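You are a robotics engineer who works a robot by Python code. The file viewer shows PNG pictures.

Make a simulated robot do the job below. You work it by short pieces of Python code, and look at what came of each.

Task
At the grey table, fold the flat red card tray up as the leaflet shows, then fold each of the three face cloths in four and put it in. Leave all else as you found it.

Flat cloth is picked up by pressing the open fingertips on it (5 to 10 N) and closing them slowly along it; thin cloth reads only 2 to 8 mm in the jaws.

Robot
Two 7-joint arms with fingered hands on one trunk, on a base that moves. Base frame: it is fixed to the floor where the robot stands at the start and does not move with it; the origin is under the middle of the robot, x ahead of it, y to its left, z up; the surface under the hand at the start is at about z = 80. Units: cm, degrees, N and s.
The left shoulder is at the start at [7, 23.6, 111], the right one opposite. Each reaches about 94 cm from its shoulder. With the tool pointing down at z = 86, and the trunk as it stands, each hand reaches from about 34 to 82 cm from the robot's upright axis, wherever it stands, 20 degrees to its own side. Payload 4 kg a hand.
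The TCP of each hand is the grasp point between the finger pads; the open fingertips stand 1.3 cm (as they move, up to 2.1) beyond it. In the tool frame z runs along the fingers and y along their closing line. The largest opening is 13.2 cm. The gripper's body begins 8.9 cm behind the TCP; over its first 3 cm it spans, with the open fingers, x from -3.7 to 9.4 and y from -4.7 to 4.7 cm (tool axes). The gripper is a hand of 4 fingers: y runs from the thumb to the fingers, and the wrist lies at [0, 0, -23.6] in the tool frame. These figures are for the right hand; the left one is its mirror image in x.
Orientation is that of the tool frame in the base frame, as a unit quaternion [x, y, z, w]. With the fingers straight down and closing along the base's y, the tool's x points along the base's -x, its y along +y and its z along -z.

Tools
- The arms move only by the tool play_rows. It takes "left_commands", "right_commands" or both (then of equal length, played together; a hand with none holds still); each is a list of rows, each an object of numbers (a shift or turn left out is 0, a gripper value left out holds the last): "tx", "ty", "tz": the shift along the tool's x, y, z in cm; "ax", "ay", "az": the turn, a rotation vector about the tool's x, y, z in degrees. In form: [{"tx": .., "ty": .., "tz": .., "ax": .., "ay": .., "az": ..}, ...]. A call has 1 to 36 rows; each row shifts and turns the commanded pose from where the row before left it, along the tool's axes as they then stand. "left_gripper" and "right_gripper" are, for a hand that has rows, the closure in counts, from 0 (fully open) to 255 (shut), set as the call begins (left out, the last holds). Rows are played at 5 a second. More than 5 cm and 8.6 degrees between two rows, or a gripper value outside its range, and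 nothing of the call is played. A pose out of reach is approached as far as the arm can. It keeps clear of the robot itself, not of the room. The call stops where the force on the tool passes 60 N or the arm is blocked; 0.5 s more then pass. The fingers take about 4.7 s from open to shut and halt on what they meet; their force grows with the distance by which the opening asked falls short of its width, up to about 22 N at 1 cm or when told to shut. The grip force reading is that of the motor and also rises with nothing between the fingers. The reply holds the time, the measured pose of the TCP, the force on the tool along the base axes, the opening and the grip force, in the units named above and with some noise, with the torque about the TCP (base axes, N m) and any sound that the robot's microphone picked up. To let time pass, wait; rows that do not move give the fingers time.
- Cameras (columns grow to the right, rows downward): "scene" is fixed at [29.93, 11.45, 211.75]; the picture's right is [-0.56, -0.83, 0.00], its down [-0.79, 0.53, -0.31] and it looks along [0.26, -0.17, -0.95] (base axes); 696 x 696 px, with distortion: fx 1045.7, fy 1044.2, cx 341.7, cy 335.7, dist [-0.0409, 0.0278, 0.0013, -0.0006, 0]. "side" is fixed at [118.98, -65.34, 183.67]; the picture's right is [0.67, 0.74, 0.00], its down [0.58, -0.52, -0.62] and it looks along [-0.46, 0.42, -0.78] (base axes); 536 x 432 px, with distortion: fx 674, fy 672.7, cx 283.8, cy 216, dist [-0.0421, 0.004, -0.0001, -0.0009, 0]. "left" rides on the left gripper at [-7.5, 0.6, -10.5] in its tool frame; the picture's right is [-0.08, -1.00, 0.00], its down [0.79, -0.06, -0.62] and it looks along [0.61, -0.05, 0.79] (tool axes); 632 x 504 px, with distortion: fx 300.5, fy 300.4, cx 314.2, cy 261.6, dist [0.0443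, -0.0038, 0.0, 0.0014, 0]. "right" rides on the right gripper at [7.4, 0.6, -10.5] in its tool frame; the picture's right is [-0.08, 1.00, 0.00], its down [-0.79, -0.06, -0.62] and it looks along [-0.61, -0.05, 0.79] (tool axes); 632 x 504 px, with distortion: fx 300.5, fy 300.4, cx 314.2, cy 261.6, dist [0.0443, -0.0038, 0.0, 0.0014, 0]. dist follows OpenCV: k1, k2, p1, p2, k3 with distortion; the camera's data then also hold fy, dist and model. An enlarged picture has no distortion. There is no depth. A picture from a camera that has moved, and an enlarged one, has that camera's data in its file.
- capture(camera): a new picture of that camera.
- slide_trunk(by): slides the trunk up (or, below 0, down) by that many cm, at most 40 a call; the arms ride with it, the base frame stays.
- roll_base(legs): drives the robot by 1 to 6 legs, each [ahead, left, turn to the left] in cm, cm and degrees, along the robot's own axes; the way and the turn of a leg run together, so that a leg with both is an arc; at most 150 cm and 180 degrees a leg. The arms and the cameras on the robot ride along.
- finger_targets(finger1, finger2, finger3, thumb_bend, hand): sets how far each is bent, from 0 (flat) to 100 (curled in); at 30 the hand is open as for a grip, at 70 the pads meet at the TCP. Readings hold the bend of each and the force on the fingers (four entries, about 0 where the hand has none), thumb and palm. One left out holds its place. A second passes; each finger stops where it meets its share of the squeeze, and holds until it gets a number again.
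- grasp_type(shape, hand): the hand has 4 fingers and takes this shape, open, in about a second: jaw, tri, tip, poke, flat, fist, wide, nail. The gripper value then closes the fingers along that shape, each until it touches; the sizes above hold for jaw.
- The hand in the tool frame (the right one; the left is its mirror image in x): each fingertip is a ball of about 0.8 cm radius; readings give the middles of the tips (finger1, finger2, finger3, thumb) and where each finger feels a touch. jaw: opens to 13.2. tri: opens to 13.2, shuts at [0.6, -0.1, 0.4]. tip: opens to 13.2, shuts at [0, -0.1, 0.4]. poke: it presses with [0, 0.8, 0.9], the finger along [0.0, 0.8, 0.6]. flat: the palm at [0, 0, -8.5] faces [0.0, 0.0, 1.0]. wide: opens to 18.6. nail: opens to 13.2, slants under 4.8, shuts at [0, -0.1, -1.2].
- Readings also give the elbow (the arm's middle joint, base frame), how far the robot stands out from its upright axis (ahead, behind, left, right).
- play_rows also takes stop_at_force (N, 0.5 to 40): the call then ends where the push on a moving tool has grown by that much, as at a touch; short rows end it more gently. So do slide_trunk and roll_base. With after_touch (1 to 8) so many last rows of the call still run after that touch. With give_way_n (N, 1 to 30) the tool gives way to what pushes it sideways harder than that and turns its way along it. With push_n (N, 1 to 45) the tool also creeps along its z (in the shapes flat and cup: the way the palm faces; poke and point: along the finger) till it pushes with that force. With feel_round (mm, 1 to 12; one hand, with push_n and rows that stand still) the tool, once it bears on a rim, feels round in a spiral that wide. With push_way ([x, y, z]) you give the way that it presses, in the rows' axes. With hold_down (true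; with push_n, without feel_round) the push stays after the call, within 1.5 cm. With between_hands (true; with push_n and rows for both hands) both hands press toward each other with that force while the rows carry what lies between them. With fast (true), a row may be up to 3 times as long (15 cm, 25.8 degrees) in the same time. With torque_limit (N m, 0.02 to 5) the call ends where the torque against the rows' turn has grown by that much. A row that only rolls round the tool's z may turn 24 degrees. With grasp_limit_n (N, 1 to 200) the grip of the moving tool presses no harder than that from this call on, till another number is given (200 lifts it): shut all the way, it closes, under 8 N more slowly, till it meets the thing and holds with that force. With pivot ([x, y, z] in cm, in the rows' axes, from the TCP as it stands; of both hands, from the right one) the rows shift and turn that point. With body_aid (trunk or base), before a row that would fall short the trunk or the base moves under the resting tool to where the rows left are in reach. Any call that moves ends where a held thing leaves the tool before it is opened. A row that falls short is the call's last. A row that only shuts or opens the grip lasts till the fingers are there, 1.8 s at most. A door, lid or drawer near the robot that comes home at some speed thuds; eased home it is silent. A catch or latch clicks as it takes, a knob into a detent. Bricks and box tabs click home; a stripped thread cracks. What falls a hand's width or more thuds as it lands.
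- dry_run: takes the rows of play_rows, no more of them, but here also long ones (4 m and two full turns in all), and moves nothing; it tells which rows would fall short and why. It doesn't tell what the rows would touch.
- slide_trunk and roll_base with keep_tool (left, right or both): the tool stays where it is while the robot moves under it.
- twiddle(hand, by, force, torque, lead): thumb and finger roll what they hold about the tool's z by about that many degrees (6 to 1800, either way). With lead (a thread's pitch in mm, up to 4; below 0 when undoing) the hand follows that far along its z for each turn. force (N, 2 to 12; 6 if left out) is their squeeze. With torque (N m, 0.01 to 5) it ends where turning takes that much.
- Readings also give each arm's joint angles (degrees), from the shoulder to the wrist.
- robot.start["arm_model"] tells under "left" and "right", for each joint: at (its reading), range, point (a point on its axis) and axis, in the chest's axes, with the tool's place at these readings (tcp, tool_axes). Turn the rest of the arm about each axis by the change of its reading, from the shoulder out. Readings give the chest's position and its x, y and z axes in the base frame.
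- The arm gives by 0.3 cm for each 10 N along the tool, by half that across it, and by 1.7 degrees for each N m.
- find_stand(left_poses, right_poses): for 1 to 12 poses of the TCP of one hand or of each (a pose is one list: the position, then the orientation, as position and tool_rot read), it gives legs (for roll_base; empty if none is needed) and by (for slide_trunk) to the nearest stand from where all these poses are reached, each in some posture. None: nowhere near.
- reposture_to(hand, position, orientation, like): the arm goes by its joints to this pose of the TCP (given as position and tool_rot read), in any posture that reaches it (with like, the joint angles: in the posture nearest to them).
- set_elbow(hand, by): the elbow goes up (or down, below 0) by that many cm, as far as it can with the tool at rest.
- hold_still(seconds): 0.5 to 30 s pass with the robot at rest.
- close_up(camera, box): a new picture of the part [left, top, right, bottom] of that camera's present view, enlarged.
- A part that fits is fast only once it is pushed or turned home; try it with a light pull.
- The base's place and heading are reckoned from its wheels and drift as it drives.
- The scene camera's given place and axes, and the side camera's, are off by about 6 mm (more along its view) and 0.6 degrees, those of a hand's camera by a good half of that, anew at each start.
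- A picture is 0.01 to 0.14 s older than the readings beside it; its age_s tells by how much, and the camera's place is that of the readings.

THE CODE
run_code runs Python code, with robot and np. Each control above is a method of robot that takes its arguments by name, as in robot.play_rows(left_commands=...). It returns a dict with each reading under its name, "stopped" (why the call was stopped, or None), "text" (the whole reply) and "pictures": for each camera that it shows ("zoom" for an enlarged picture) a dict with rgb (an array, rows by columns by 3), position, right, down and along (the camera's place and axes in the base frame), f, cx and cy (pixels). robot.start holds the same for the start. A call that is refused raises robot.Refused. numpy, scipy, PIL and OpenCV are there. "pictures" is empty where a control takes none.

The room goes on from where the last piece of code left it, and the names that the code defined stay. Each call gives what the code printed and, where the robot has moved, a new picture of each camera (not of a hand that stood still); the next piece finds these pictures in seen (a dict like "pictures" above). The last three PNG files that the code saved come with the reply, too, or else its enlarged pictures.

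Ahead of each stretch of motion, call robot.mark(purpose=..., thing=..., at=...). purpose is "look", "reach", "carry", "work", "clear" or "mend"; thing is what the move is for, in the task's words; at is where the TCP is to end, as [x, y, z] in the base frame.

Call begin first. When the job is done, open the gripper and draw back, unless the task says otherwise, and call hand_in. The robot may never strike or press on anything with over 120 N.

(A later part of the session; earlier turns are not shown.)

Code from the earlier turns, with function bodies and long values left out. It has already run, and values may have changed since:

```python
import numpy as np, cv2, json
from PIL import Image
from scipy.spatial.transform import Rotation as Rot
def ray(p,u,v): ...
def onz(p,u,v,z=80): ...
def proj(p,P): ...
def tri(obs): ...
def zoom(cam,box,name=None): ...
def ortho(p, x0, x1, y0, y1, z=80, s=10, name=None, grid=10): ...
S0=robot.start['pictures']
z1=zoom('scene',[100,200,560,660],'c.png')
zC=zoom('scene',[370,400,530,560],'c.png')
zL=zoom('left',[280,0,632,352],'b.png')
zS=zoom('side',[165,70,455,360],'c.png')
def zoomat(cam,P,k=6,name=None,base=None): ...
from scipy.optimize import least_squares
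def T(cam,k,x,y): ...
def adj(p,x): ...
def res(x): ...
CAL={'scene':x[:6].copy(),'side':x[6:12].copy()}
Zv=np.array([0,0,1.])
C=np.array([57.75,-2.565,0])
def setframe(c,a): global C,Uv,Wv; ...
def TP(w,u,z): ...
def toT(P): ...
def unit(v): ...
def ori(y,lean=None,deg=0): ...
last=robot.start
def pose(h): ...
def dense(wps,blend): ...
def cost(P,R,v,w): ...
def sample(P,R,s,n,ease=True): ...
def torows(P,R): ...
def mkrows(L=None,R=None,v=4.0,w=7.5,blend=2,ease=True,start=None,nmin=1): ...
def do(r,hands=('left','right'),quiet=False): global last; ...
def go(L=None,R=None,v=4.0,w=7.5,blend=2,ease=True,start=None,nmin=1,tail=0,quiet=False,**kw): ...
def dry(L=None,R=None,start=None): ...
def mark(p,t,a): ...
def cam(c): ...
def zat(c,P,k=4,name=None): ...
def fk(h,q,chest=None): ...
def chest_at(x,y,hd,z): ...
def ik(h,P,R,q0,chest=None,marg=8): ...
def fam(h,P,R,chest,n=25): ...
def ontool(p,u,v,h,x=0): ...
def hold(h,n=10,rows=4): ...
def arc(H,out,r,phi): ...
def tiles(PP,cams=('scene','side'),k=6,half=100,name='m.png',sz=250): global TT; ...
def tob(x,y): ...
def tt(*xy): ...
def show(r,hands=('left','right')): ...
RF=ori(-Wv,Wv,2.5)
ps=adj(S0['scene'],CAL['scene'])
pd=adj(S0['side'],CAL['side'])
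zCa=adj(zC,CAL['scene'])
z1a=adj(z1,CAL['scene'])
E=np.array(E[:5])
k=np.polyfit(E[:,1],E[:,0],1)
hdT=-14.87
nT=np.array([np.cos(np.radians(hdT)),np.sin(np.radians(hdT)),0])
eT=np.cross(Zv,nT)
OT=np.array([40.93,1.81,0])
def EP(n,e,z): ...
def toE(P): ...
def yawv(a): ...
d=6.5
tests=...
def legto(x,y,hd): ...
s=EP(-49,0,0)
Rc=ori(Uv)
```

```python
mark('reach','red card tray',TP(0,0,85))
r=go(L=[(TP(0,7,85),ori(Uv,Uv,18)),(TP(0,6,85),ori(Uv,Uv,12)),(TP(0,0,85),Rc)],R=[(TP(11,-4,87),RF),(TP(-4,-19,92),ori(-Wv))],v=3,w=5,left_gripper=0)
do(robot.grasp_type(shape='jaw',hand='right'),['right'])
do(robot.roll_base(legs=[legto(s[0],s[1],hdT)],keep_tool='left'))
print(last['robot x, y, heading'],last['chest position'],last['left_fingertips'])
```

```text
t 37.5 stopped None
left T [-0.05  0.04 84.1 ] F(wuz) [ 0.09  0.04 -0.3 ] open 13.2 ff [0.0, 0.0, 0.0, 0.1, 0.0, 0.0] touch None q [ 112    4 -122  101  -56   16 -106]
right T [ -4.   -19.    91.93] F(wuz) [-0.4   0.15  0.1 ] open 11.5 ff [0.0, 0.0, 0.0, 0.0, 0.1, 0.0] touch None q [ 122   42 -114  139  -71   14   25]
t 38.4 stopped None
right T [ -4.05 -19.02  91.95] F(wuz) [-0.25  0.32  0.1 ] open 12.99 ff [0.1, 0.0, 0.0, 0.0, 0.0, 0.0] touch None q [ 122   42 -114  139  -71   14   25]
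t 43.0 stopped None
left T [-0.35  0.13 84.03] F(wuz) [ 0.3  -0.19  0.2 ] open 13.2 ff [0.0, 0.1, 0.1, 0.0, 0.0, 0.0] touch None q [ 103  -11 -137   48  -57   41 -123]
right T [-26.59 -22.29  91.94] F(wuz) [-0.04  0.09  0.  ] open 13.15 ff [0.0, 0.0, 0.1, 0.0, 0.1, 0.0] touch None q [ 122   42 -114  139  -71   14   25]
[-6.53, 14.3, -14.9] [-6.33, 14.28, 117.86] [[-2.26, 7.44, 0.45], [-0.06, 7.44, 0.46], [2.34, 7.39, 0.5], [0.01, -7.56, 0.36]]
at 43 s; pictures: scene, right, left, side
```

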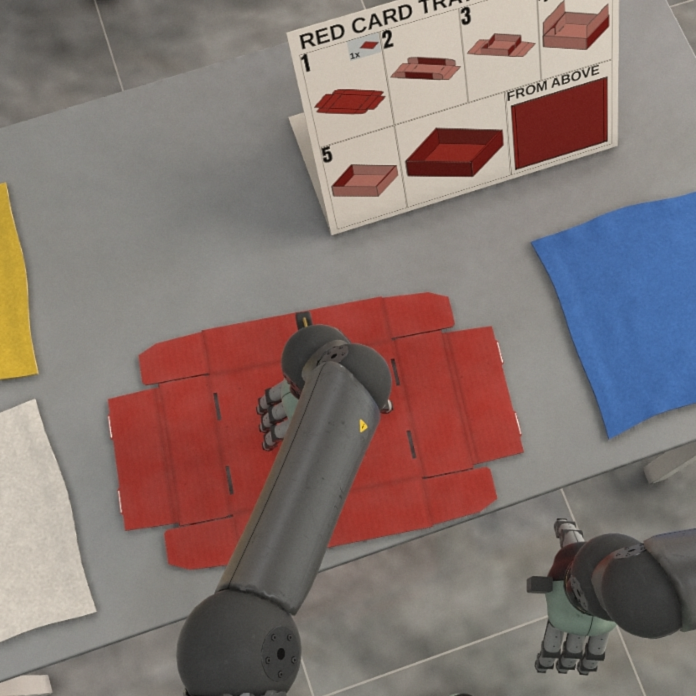

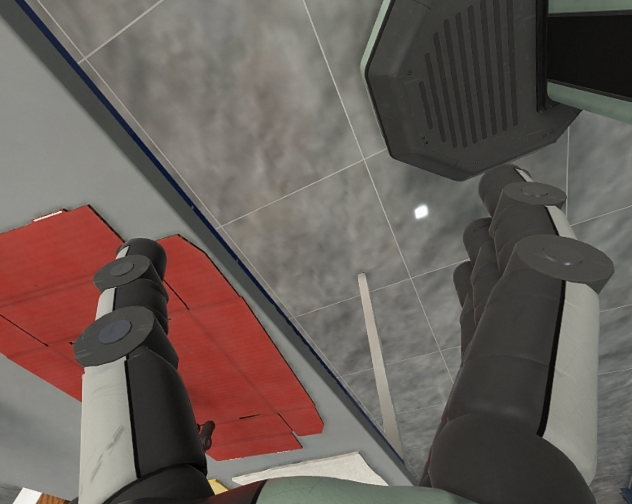

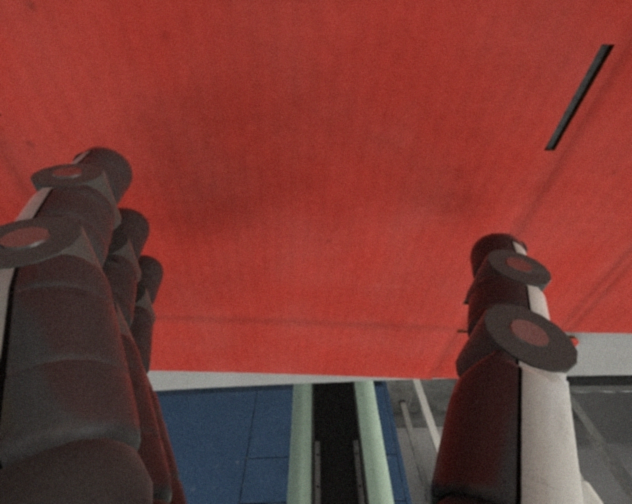

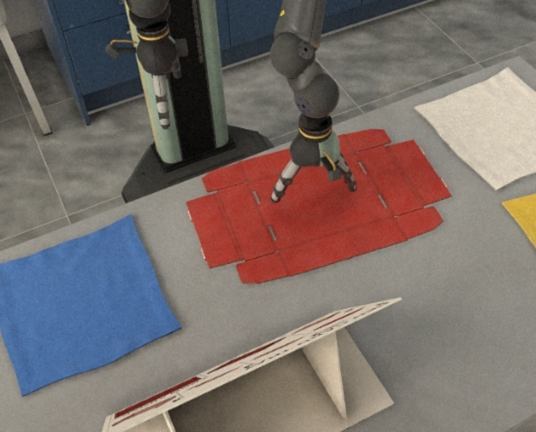

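```python
from scipy.ndimage import map_coordinates
ZT=79.98
def rotax(P,p0,ax,deg): return p0+Rot.from_rotvec(np.array(ax,float)*np.radians(deg)).apply(np.atleast_2d(P)-p0)
ST=dict(x=C[0]+.7,y=C[1]+1.6,h=-24,wP=0,wM=0,ePP=0,ePM=0,eMP=0,eMM=0,nP=0,nM=0,rP=0,rM=0,iP=0,iM=0)
def model(S):
    pan={}
    pan['base']=np.array([[9.3,12.4,0],[-9.3,12.4,0],[-9.3,-12.4,0],[9.3,-12.4,0]],float)
    for a,A in((1,'P'),(-1,'M')):
        hw=(np.array([9.3*a,0,0]),[0,-a,0],S['w'+A])
        pan['w'+A]=rotax([[9.3*a,12.13,0],[15.54*a,12.13,0],[15.54*a,-12.13,0],[9.3*a,-12.13,0]],*hw)
        for b,B in((1,'P'),(-1,'M')):
            e=np.array([[9.56,12.13,0],[9.56,20.48,0],[9.96,20.88,0],[13.73,20.88,0],[15.3,18.3,0],[15.3,12.13,0]])*[a,b,1]
            pan['e'+A+B]=rotax(rotax(e,np.array([0,12.13*b,0]),[b,0,0],S['e'+A+B]),*hw)
        h0=(np.array([0,12.4*a,0]),[a,0,0],S['n'+A]);h1=(np.array([0,18.77*a,0]),[a,0,0],S['r'+A]);h2=(np.array([0,19.5*a,0]),[a,0,0],S['i'+A])
        pan['n'+A]=rotax(np.array([[9.35,12.4,0],[9.35,18.77,0],[-9.35,18.77,0],[-9.35,12.4,0]])*[1,a,1],*h0)
        pan['r'+A]=rotax(rotax(np.array([[8.8,18.77,0],[8.8,19.5,0],[-8.8,19.5,0],[-8.8,18.77,0]])*[1,a,1],*h1),*h0)
        pan['i'+A]=rotax(rotax(rotax(np.array([[8.8,19.5,0],[8.63,25.58,0],[-8.63,25.58,0],[-8.8,19.5,0]])*[1,a,1],*h2),*h1),*h0)
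    R=Rot.from_euler('z',S['h'],degrees=True)
    return {k:R.apply(v)+[S['x'],S['y'],ZT] for k,v in pan.items()}
def overlay(p,S,name=None):
    im=p['rgb'].copy()
    for k,v in model(S).items():
        if ((v-p['position'])@p['along']).min()<1: continue
        cv2.polylines(im,[np.round(proj(p,v)*16).astype(np.int32)],True,(0,255,0),1,cv2.LINE_AA,4)
    if name:Image.fromarray(im).save(name)
    return im
def redness(im):
    f=cv2.GaussianBlur(im.astype(np.float32),(0,0),.7);return np.clip(((f[...,0]-f[...,1])/(f[...,0]+f[...,1]+10))/.4,0,1)
def fit(S,free,pics,rads=(14,8,4),panels=None):
    S=dict(S);reds=[redness(p['rgb']) for p in pics];lum=[p['rgb'].astype(np.float32).mean(2) for p in pics]
    def samples(S):
        P=[];Q=[];Cn=[]
        for k,v in model(S).items():
            if panels and k not in panels: continue
            for i in range(len(v)):
                a,b=v[i],v[(i+1)%len(v)];n=ns.setdefault((k,i),int(np.linalg.norm(b-a)/.7))
                for t in (np.arange(n)+.5)/max(n,1): P.append(a+t*(b-a));Q.append(a+(t+.01)*(b-a));Cn.append(v.mean(0))
        return np.array(P),np.array(Q),np.array(Cn)
    ns={}
    for rad in rads:
        P,Q,Cn=samples(S);obs=[]
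        for p,rd,lm in zip(pics,reds,lum):
            a,b,c=proj(p,P),proj(p,Q),proj(p,Cn);t=b-a;n=np.c_[t[:,1],-t[:,0]];n/=np.linalg.norm(n,axis=1)[:,None]+1e-9
            n*=np.sign(((a-c)*n).sum(1))[:,None];s=np.arange(-rad-3,rad+3.01,.5)
            X=a[:,None]+s[None,:,None]*n[:,None];V=map_coordinates(rd,[X[...,1],X[...,0]],order=1,cval=.5);Lm=map_coordinates(lm,[X[...,1],X[...,0]],order=1)
            G=V[:,:-4]-V[:,4:];G=G*(V[:,:-4]>.5)*(V[:,4:]<.5);G[:,:4]=0;G[:,-6:]=0;j=G.argmax(1);ii=np.arange(len(j))
            ok=(G.max(1)>.35)&(V[ii,np.maximum(j-4,0)]>.7)&(V[ii,np.minimum(j+10,len(s)-1)]<.25)&(Lm[ii,np.minimum(j+10,len(s)-1)]>72)
            obs.append((p,np.where(ok)[0],(a+s[j+2][:,None]*n)[ok],n[ok]))
        def f(x):
            S2={**S,**dict(zip(free,x))};P=samples(S2)[0]
            return np.concatenate([((proj(p,P[i])-q)*n).sum(1) for p,i,q,n in obs]+[(x-x0)*.02])
        x0=np.array([S[k] for k in free],float);s_=least_squares(f,x0,loss='cauchy',f_scale=max(.7,rad/6));S.update(zip(free,s_.x))
    print('fit',{k:round(float(S[k]),2) for k in free},'n',[len(o[1]) for o in obs],'med',np.median(np.abs(s_.fun)).round(2))
    return S
def views(S,k=(1.5,1.7)): 
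    P=[S['x'],S['y'],82];return [zat('scene',P,k[0]),zat('side',P,k[1])]
def useframe(S): setframe([S['x'],S['y']],S['h'])
V=views(ST);ST=fit(ST,['x','y','h'],V);overlay(V[0],ST,'a.png');overlay(V[1],ST,'b.png');useframe(ST)
print(toT(pose('left')[0]))
pl=cam('left');print(toT(onz(pl,608,45,80)),toT(onz(pl,549,149,80)))
```

```text
fit {'x': 58.42, 'y': -1.06, 'h': -22.38} n [208, 179] med 0.51
[-0.61 -1.6  84.03]
[  6.48 -12.39  80.  ] [  2.67 -12.34  80.  ]
at 43 s; pictures: a.png, b.png
```

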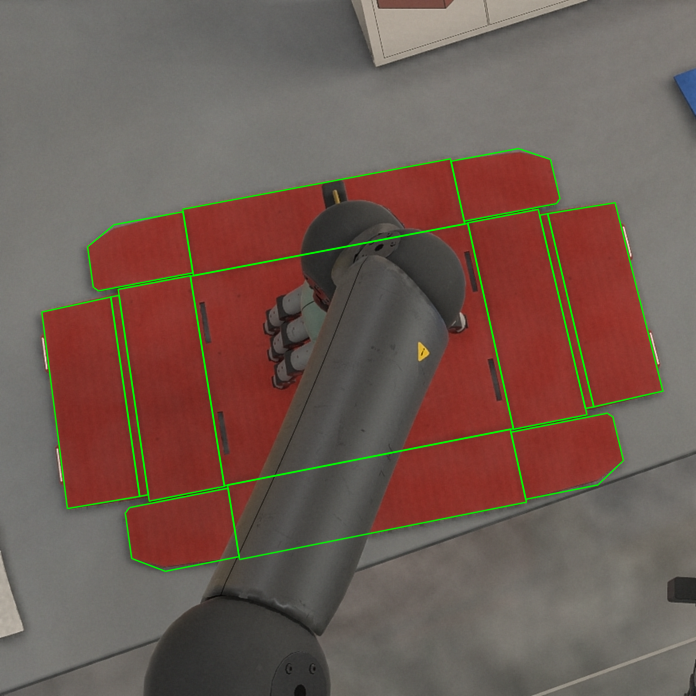

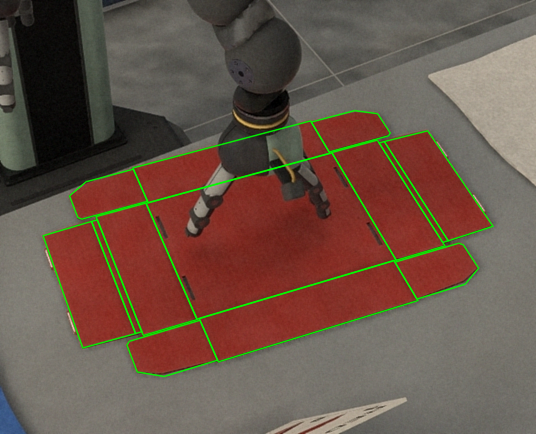

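```python
def tipsW(h):
    P,R=pose(h);return P+R.apply(np.array(last[h+'_fingertips']))
def drawtips(p,im=None):
    im=p['rgb'].copy() if im is None else im
    for h in('left','right'):
        for t in tipsW(h):
            dd=(t-p['position'])@p['along']
            if dd>3:u,v=proj(p,t)[0];cv2.circle(im,(int(u*16),int(v*16)),int(16*.8*p['f']/dd),(0,255,255),1,cv2.LINE_AA,4)
    return im
def look(S=None,k=(1.8,2.0),P=None):
    S=S or ST;P=[S['x'],S['y'],82] if P is None else P;V=[zat('scene',P,k[0]),zat('side',P,k[1])]
    return V
def save(V,S=None):
    for p,n in zip(V,('a.png','b.png','c.png')): Image.fromarray(drawtips(p,overlay(p,S) if S else None)).save(n)
Rc=ori(Uv)
mark('reach','red card tray',TP(0,0,81.3))
go(L=[(TP(0,0,81.9),Rc)],v=1.2,quiet=True)
go(L=[(TP(0,0,81.3),Rc)],v=.3,ease=False,push_n=7,tail=3)
mark('carry','red card tray',EP(7,0,81.3))
zc=pose('left')[0][2]
go(L=[(EP(7,0,zc),ori(eT))],v=1.6,w=3,push_n=7)
hold('left',20,3)
ST.update(x=EP(7,0,0)[0],y=EP(7,0,0)[1],h=hdT)
V=look();ST=fit(ST,['x','y','h'],V,rads=(20,10,4));useframe(ST);save(V,ST);print(toE(C))
```

```text
t 46.5 stopped None
left T [ 0.04 -0.01 81.16] F(wuz) [-1.89 -0.67  6.9 ] open 12.98 ff [0.8, 1.4, 2.6, 0.0, 2.2, 0.1] touch [[-2.37, 7.36, 1.24], [0.01, 7.53, 1.16], [2.31, 7.41, 1.11], [0.01, -7.69, 1.05]] q [  98  -11 -136   42  -60   38 -127]
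t 48.8 stopped None
left T [-10.22  -3.04  81.3 ] F(wuz) [3.54 0.59 8.7 ] open 13.18 ff [0.9, 1.4, 3.4, 0.0, 2.5, 0.0] touch [[-2.35, 7.43, 1.25], [-0.03, 7.42, 1.25], [2.31, 7.38, 1.21], [0.03, -7.51, 1.18]] q [ 102    3 -120   78  -64   17 -104]
t 49.9 stopped None
left T [-10.19  -3.04  81.19] F(wuz) [ 1.28  1.61 19.9 ] open 13.14 ff [4.7, 5.3, 1.5, 0.0, 8.2, 0.0] touch [[-2.33, 7.53, 1.05], [0.06, 7.54, 1.15], [2.3, 7.41, 1.15], [0.01, -7.68, 1.09]] q [ 102    2 -120   78  -64   17 -104]
fit {'x': 47.99, 'y': 0.04, 'h': -15.49} n [168, 171] med 0.46
[7.28 0.1  0.  ]
at 50 s; pictures: scene, left, side, a.png, b.png
```

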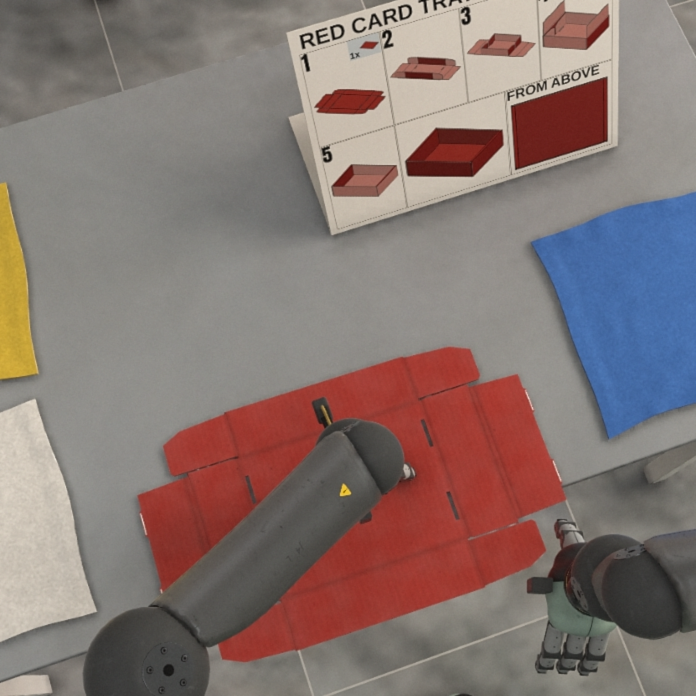

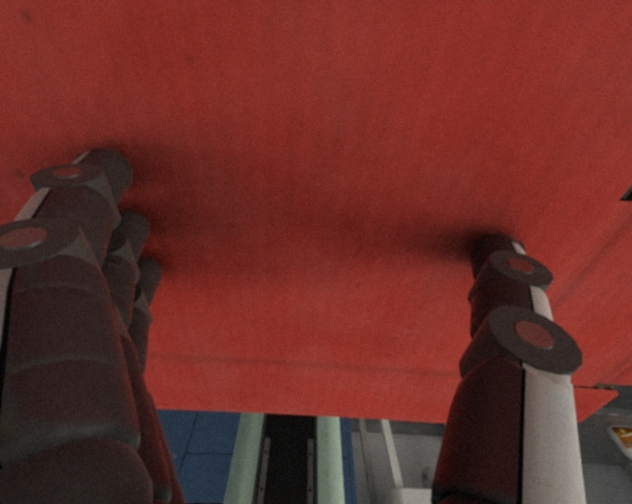

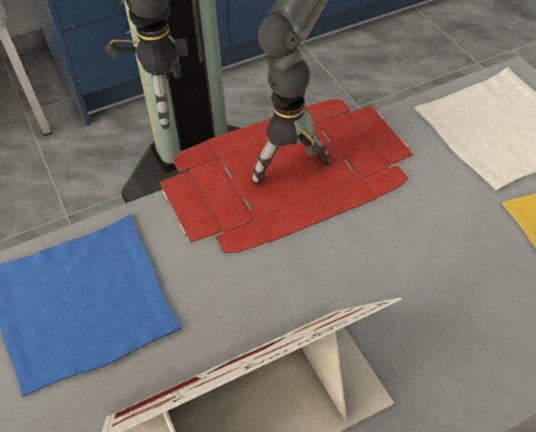

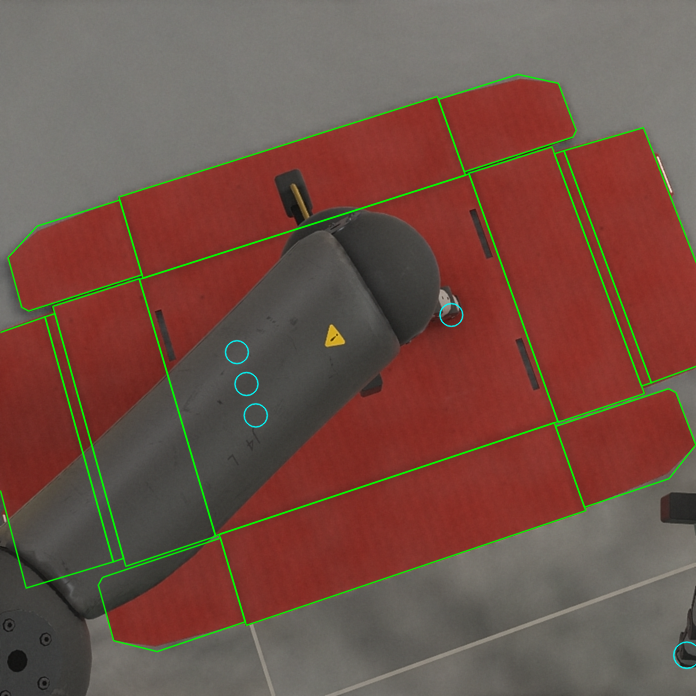

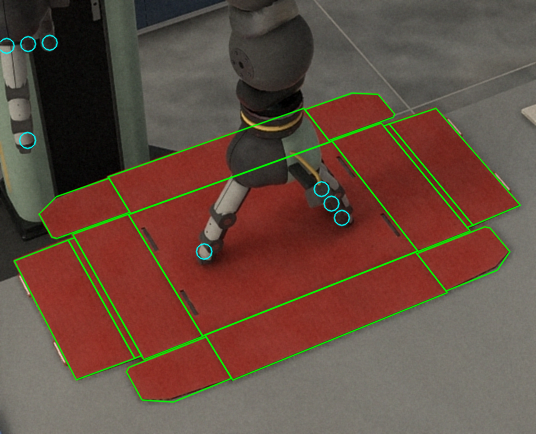

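```python
def tcp(tip,R,t): return np.array(tip)-R.apply(t)
RW=ori(-Wv,-Wv,38);ft=np.array([0,3.3,.5])
wp=[(tcp(TP(-20,-10,83),RW,ft),RW),(tcp(TP(-18.5,-8.5,78),RW,ft),RW)]
dry(R=wp)
mark('reach','near wall of the red card tray',wp[-1][0])
go(R=wp,v=2,w=4,right_gripper=158,tail=2)
print(last['right_fingertips'],[toT(t) for t in tipsW('right')])
pr=cam('right');Image.fromarray(overlay(pr,ST)).save('c.png')
V=look();save(V,ST)
```

```text
right hand would fall short: row 1, 2 (row 1: joint 4, 5 at its end (1 is at the shoulder); short by 6.8 cm and 29.0 degrees; another posture of the arm reaches the last pose; with body_aid the robot looks for a place from which the rows are in reach)
right fingertips at the last pose, as now bent (base frame): [[24.2, -4.6, 75.5], [24.9, -2.4, 75.5], [25.5, -0.1, 75.5], [36.2, -5.5, 84.8]]
t 51.6 stopped None
right T [-18.84 -15.23  89.65] F(wuz) [0.01 0.73 0.2 ] open 5.82 ff [0.1, 0.1, 0.0, 0.0, 0.1, 0.1] touch None q [ 107   35 -101  144  -84   -5   33]
[[2.33, 3.45, 0.48], [0.0, 3.35, 0.5], [-2.31, 3.34, 0.49], [-0.03, -4.13, 0.4]] [array([-22.55, -16.68,  88.35]), array([-21.9 , -14.44,  88.42]), array([-21.34, -12.2 ,  88.5 ]), array([-14.84, -16.19,  90.18])]
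at 52 s; pictures: scene, right, side, c.png, a.png, b.png
```

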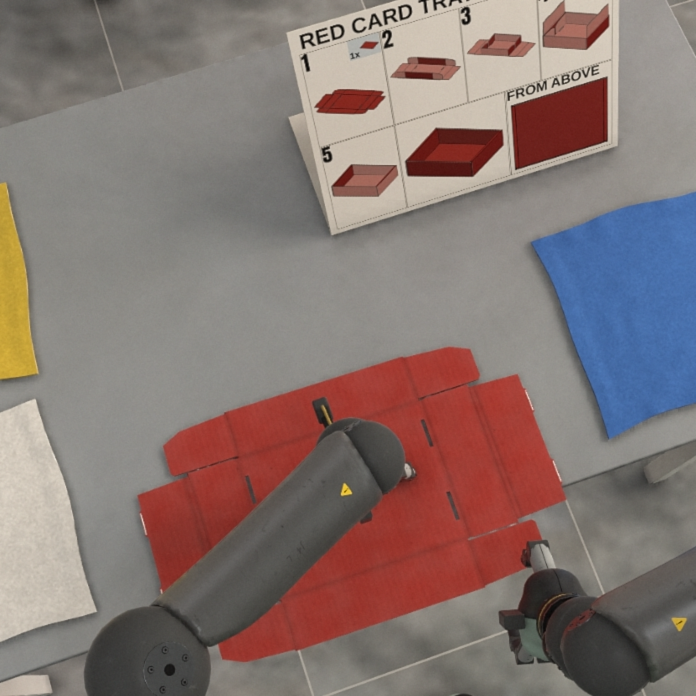

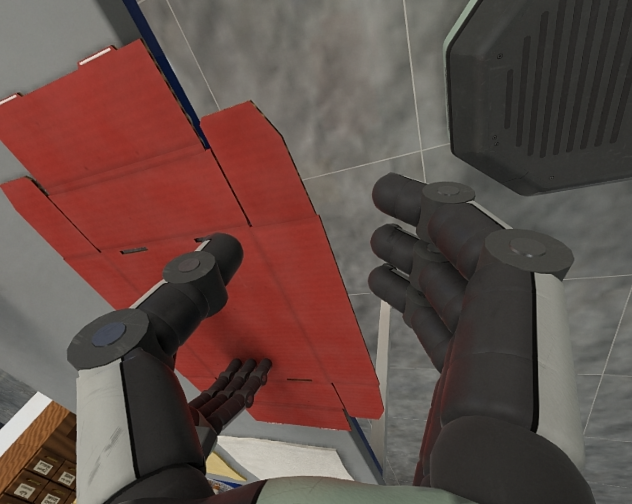

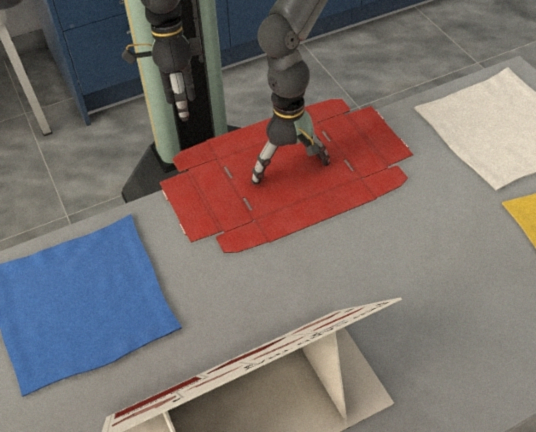

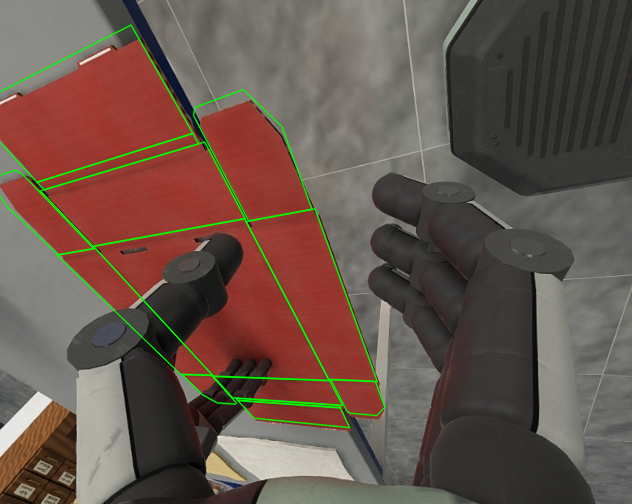

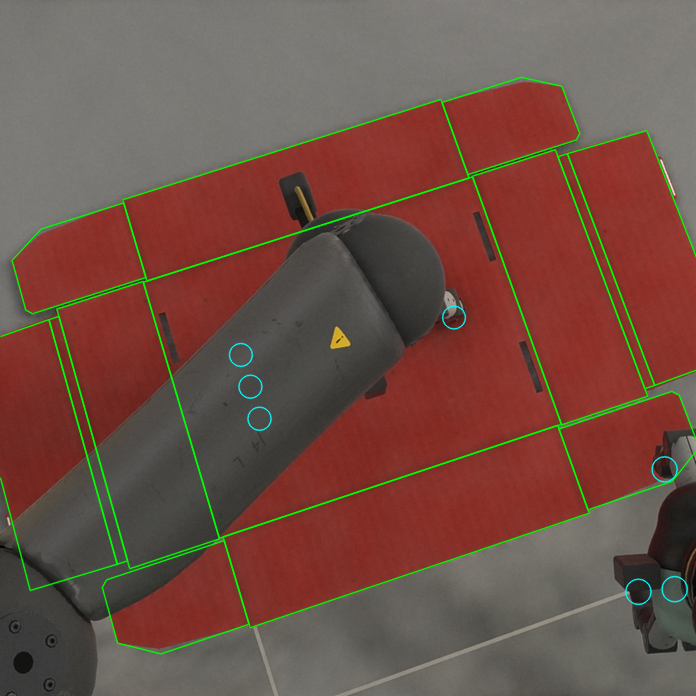

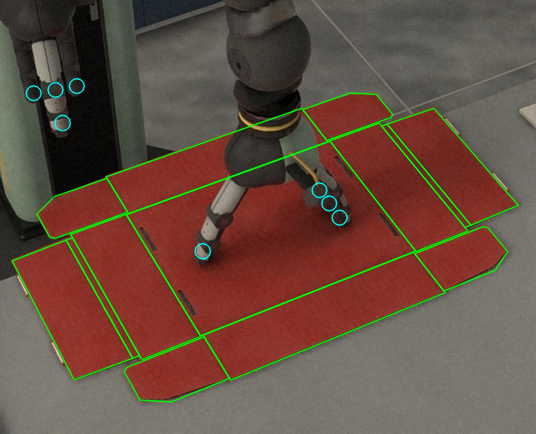

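```python
print(last['text'][-900:])
x0,y0,h0=last['robot x, y, heading']
q0=last['right_joint angles']
for back,zz in [(0,118),(0,126),(0,134),(6,118),(6,126)]:
    ch=chest_at(x0-back*nT[0],y0-back*nT[1],h0,zz)
    for tilt in (20,28,38):
        R_=ori(-Wv,-Wv,tilt);o=[];q=q0
        for tp in [TP(-18,-9,81),TP(-17,-8.5,78),TP(-14,-8.5,78),TP(-12,-8.5,84)]:
            q,er,m=ik('right',tcp(tp,R_,ft),R_,q,ch);o.append('%d'%m if er<.2 else 'X%.0f'%er)
        print(back,zz,tilt,o,np.round(q))
```

```text
9, 0.069]
right_force: [0.2, 0.7, 0.2]
right_wrist_torque: [-0.12, 0.05, -0.05]
right_opening: 5.82
right_grip_force: 5.0
right_shape: jaw
right_bend: [54.0, 54.0, 54.0, 51.0]
right_finger forces: [0.1, 0.1, 0.0, 0.0, 0.1, 0.1]
right_fingertips: [[2.33, 3.45, 0.48], [0.0, 3.35, 0.5], [-2.31, 3.34, 0.49], [-0.03, -4.13, 0.4]]
right_joint angles: [106.6, 35.0, -101.3, 144.2, -83.6, -5.2, 32.9]
right_elbow: [17.69, -34.4, 125.99]
right hand out of reach, approached as far as the arm can: row 6 (row 6: joint 4, 5 at its end (1 is at the shoulder); short by 0.8 cm and 4.0 degrees)
right joints allow a turn about the tool's z of: [140.0, -200.0]
trunk travel left (down, up): [-65.8, 28.2]
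robot x, y, heading: [-6.51, 14.29, -14.9]
stands out: [67.0, 29.0, 31.0, 48.0]
chest position: [-6.47, 14.35, 117.9]
chest axes: [[0.9662, -0.2577, -0.0022], [0.2577, 0.9662, 0.0007], [0.0019, -0.0013, 1.0]]
0 118 20 ['10', '15', '19', '16'] [ 109.   21. -117.  125.  -68.  -16.   11.]
0 118 28 ['6', '11', '15', '14'] [ 111.   17. -121.  130.  -68.  -25.   20.]
0 118 38 ['3', '8', '12', '9'] [ 116.    5. -129.  135.  -68.  -35.   37.]
0 126 20 ['15', '19', '22', '18'] [  96.   20. -119.  118.  -66.  -27.    6.]
0 126 28 ['15', '15', '15', '20'] [ 101.   14. -127.  123.  -63.  -36.   16.]
0 126 38 ['6', '6', '12', '14'] [ 101.    5. -132.  126.  -70.  -47.   34.]
0 134 20 ['21', '20', '20', '24'] [  86.   19. -123.  110.  -58.  -34.   -2.]
0 134 28 ['18', '15', '15', '20'] [  87.   16. -127.  114.  -58.  -45.    5.]
0 134 38 ['7', '14', '15', '16'] [  81.   15. -125.  115.  -67.  -61.   14.]
6 118 20 ['15', '18', '20', '16'] [ 106.   22. -115.  113.  -67.  -13.   -1.]
6 118 28 ['15', '18', '21', '18'] [ 109.   20. -119.  119.  -65.  -23.    7.]
6 118 38 ['11', '15', '15', '18'] [ 113.   14. -127.  125.  -64.  -35.   19.]
6 126 20 ['18', '22', '24', '19'] [  94.   22. -115.  107.  -65.  -23.   -6.]
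6 126 28 ['15', '21', '25', '19'] [  94.   21. -117.  113.  -64.  -34.   -0.]
6 126 38 ['14', '15', '15', '20'] [  98.   15. -127.  118.  -63.  -46.   12.]
at 52 s; pictures: none, as the robot has not moved
```

```python
def dryok(L=None,R=None,verbose=True):
    c={}
    for h,wp in(('left',L),('right',R)):
        if wp is None: continue
        wps=[pose(h)]
        for p,r in wp: wps.append((np.array(p,float),wps[-1][1] if r is None else r))
        c[h+'_commands']=torows(np.array([a for a,b in wps]),Rot.concatenate([b for a,b in wps]))
    n=max(len(x) for x in c.values())
    for k in c:c[k]+=[{'tx':0}]*(n-len(c[k]))
    t=robot.dry_run(**c)['text'];ok='every row is in reach' in t
    if not ok and verbose: print([l for l in t.split('\n') if 'fingertips' not in l])
    return ok
_go=go
def go(L=None,R=None,check=True,**kw):
    if check and not dryok(L,R): raise RuntimeError('out of reach')
    return _go(L=L,R=R,**kw)
def wallpt(phi,r,off,u,side=-1):
    a=np.radians(phi);return TP(side*(9.3+r*np.cos(a)+off*np.sin(a)),u,ZT+r*np.sin(a)-off*np.cos(a))
for tilt in (15,20,25,30):
  for lean in (-Wv,unit(-Wv-.5*Uv)):
    R_=ori(-Wv,lean,tilt);R0=ori(-Wv,lean,10)
    wp=[(tcp(TP(-19,-9,82),R0,ft),R0),(tcp(TP(-17.3,-8.5,78.2),R_,ft),R_),(tcp(TP(-14,-8.5,78.2),R_,ft),R_)]+[(tcp(wallpt(a,4.6,1.05,-8.5),R_,ft),R_) for a in (30,60,90,120)]
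    print(tilt,lean,dryok(R=wp))
```

```text
15 [-0.96  0.27 -0.  ] True
15 [-0.98 -0.19 -0.  ] True
20 [-0.96  0.27 -0.  ] True
20 [-0.98 -0.19 -0.  ] True
25 [-0.96  0.27 -0.  ] True
25 [-0.98 -0.19 -0.  ] True
30 [-0.96  0.27 -0.  ] True
30 [-0.98 -0.19 -0.  ] True
at 52 s; pictures: scene, side
```

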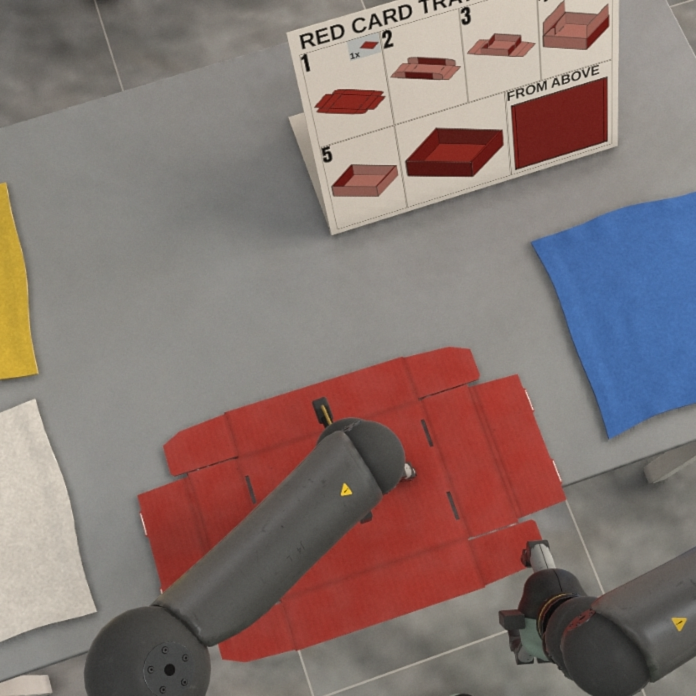

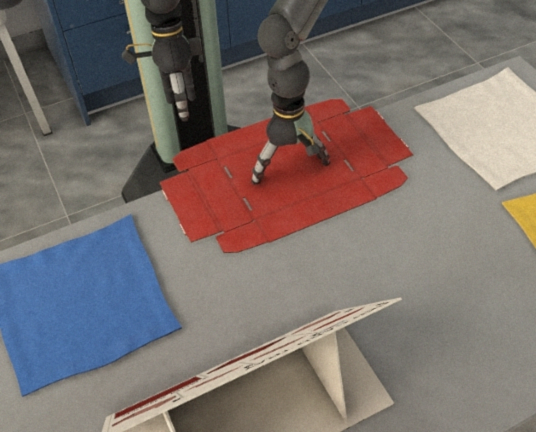

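```python
RW=ori(-Wv,-Wv,30);R0=ori(-Wv,-Wv,12)
wp=[(tcp(TP(-19,-9,82.5),R0,ft),R0),(tcp(TP(-17.6,-8.5,78.5),RW,ft),RW)]
mark('reach','near wall of the red card tray',wp[-1][0])
go(R=wp,v=2.2,w=5)
print(last['right_fingertips'],[toT(t) for t in tipsW('right')],np.degrees((pose('right')[1]*RW.inv()).as_rotvec()))
pr=cam('right');SR=fit(ST,['x','y','h'],[pr],rads=(14,8,4));print(toT([SR['x'],SR['y'],0]));Image.fromarray(overlay(pr,SR)).save('c.png')
```

```text
t 54.3 stopped None
right T [-14.95  -8.39  80.57] F(wuz) [-0.49  1.01  0.5 ] open 5.1 ff [0.0, 0.0, 0.0, 0.0, 0.0, 0.1] touch None q [ 104    6 -126  134  -74  -37   38]
[[2.32, 3.28, 0.48], [-0.04, 3.35, 0.51], [-2.34, 3.3, 0.55], [0.0, -3.55, 0.29]] [array([-17.53, -10.71,  78.5 ]), array([-17.58,  -8.35,  78.44]), array([-17.52,  -6.05,  78.44]), array([-11.73,  -8.38,  82.1 ])] [-0.02 -0.19  0.1 ]
fit {'x': 48.06, 'y': 1.54, 'h': -15.67} n [99] med 0.38
[-0.34  1.46  0.  ]
at 54 s; pictures: scene, right, side, c.png
```

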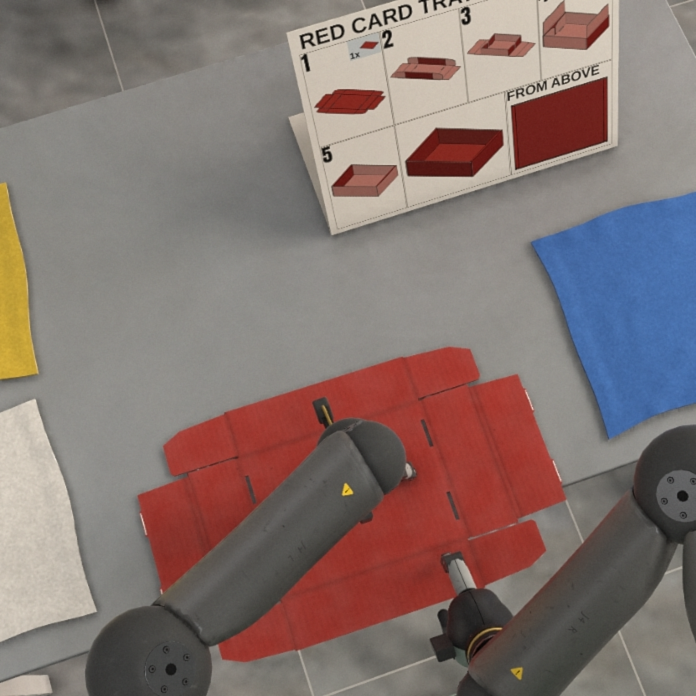

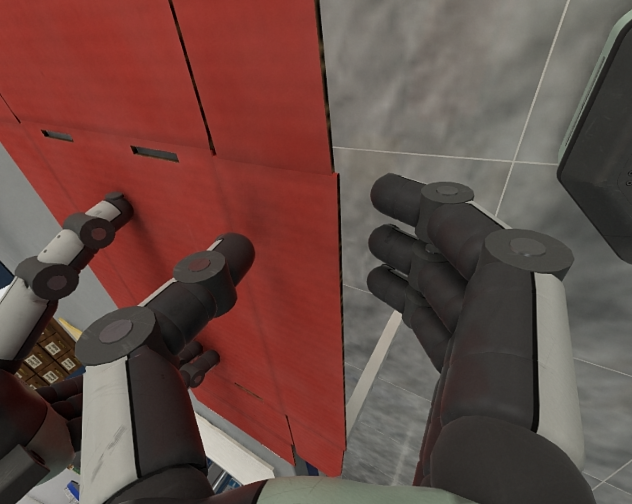

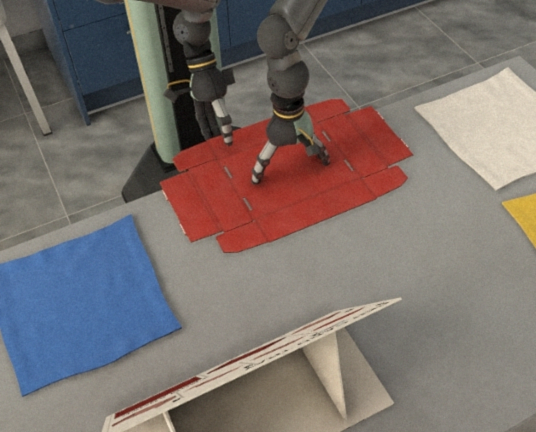

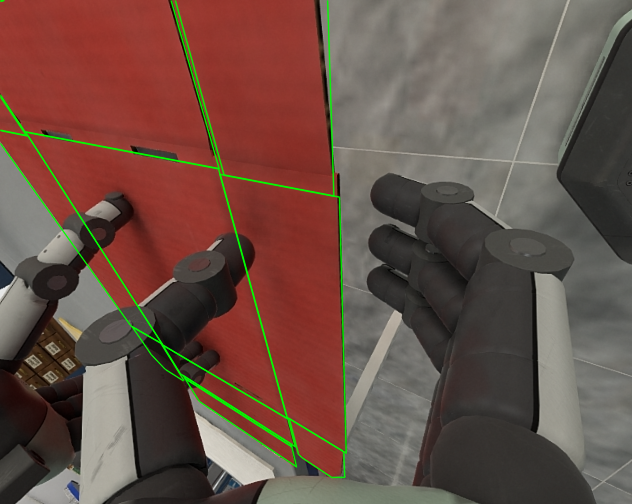

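```python
OFF={'right':-.35*nT+.6*eT,'left':-.5*nT}
def wwp(angs,u=-9,r=4.6,off=1.05,R_=None): 
    R_=R_ or RW;return [(tcp(wallpt(a,r,off,u)+OFF['right'],R_,ft),R_) for a in angs]
mark('work','near wall of the red card tray',wwp([100])[0][0])
go(R=[(tcp(TP(-15.2,-9,78.2)+OFF['right'],RW,ft),RW)]+wwp([0,15,30,45]),v=.9,blend=.6,tail=2)
print(last['right_mean force'],last['right_fingertips']);V=look();S2=fit({**ST,'wM':45},['wM'],V,rads=(14,8,4),panels=['wM','eMM','eMP'])
go(R=wwp([60,75,90,100]),v=.9,blend=.6,tail=2)
print(last['right_mean force'],last['right_fingertips']);show(last,['left'])
V=look();ST=fit({**ST,'wM':98},['x','y','h','wM'],V,rads=(14,8,4));save(V,ST)
```

```text
t 57.2 stopped None
right T [-11.07  -8.44  84.43] F(wuz) [-1.95  0.29 -7.2 ] open 5.04 ff [2.4, 2.3, 2.2, 0.1, 0.0, 0.1] touch [[2.33, 2.71, 0.28], [0.03, 2.68, 0.3], [-2.31, 2.69, 0.32], None] q [ 109   14 -122  132  -71  -30   27]
[-1.55, 0.87, -7.29] [[2.31, 3.3, 0.6], [0.09, 3.34, 0.67], [-2.33, 3.3, 0.6], [0.0, -3.55, 0.29]]
fit {'wM': 40.68} n [52, 35] med 0.74
t 59.4 stopped None
right T [-7.43 -8.4  86.85] F(wuz) [-5.78  0.99 -2.  ] open 5.06 ff [1.4, 1.6, 1.8, 0.1, 0.0, 0.0] touch [[2.38, 2.69, 0.75], [0.05, 2.64, 0.9], [-2.41, 2.82, 0.92], None] q [ 112   17 -120  128  -68  -24   19]
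[-5.27, 2.57, -2.34] [[2.27, 3.25, 0.46], [-0.01, 3.27, 0.49], [-2.26, 3.33, 0.5], [0.0, -3.55, 0.29]]
t 59.4 stopped None
left T [-0.13 -0.1  81.18] F(wuz) [ 1.81 -0.54 19.  ] open 13.15 ff [3.0, 5.6, 3.8, 0.0, 6.5, 0.0] touch [[-2.24, 7.37, 1.09], [0.08, 7.57, 1.05], [2.38, 7.57, 1.1], [0.01, -7.6, 1.07]] q [ 102    2 -120   78  -64   17 -104]
fit {'x': 48.02, 'y': 0.01, 'h': -15.31, 'wM': 95.09} n [171, 164] med 0.46
at 59 s; pictures: scene, right, side, a.png, b.png
```

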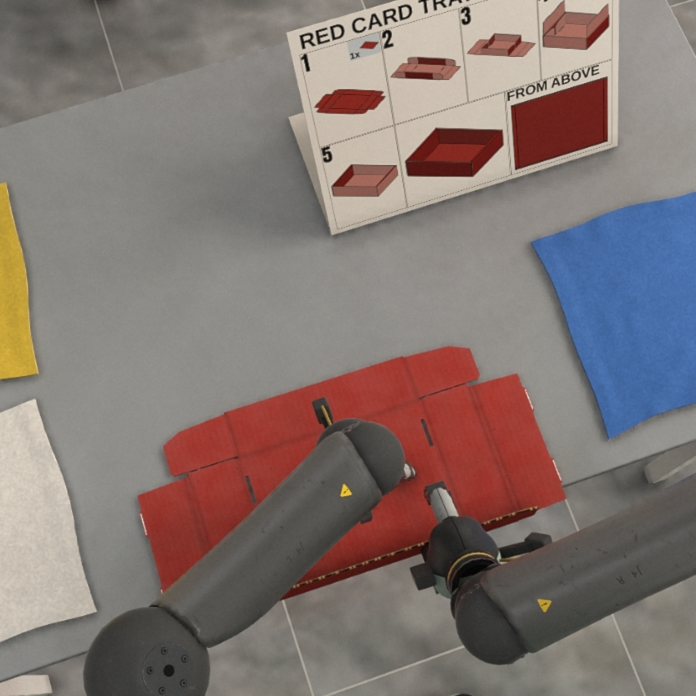

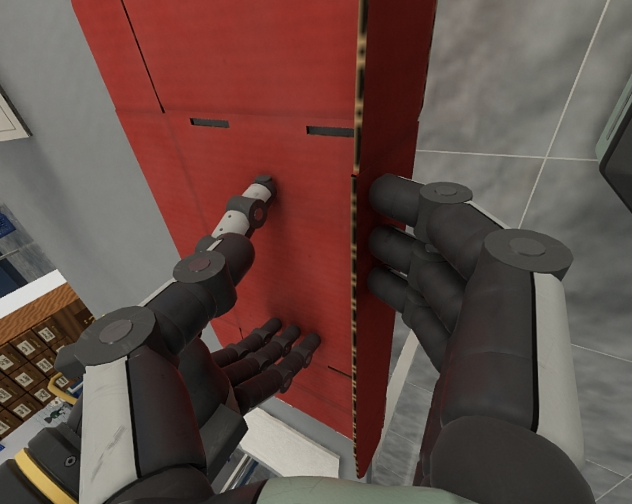

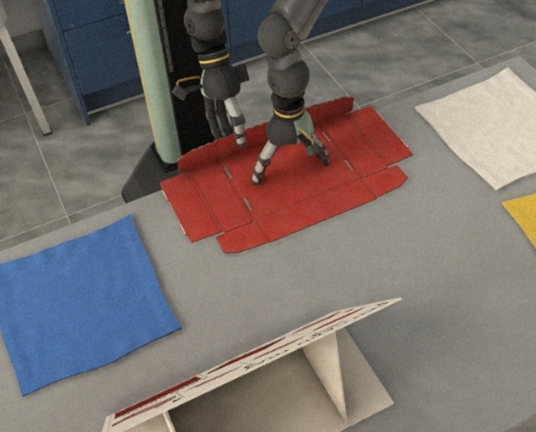

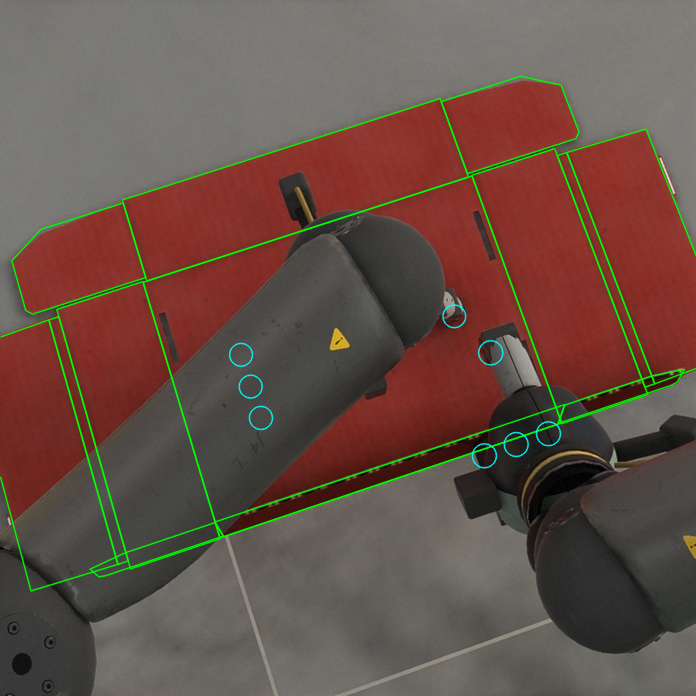

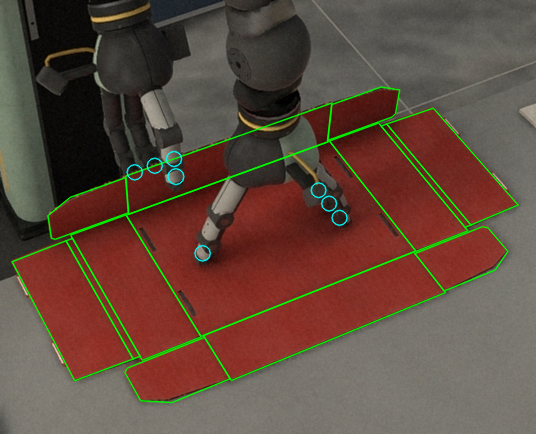

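```python
useframe(ST)
mark('work','near wall of the red card tray',wwp([113])[0][0])
go(R=wwp([106,113]),v=.6,blend=.3,tail=1)
V=look();S2=fit({**ST,'wM':108},['x','y','h','wM'],V,rads=(8,4))
go(R=wwp([100,88,76]),v=.8,blend=.3,tail=1)
V=look();ST=fit({**ST,'wM':85},['x','y','h','wM'],V,rads=(14,8,4));save(V,ST)
```

```text
t 60.5 stopped None
right T [-6.31 -8.37 86.84] F(wuz) [-6.02  1.15 -0.5 ] open 5.02 ff [0.8, 1.8, 2.4, 0.0, 0.1, 0.0] touch [[2.31, 2.8, 1.09], [-0.25, 2.94, 1.18], [-2.5, 3.06, 1.31], None] q [ 112   18 -120  126  -67  -25   16]
fit {'x': 48.02, 'y': 0.01, 'h': -15.3, 'wM': 110.54} n [161, 156] med 0.47
t 62.0 stopped None
right T [-9.01 -8.46 86.22] F(wuz) [-2.12  1.29  1.2 ] open 5.04 ff [0.2, 0.4, 0.9, 0.0, 0.0, 0.0] touch [[2.28, 2.59, 0.68], [-0.12, 2.57, 0.72], [-2.26, 2.59, 0.73], None] q [ 112   16 -120  130  -69  -27   21]
fit {'x': 48.03, 'y': -0.0, 'h': -15.27, 'wM': 77.98} n [115, 167] med 0.49
at 62 s; pictures: scene, right, side, a.png, b.png
```

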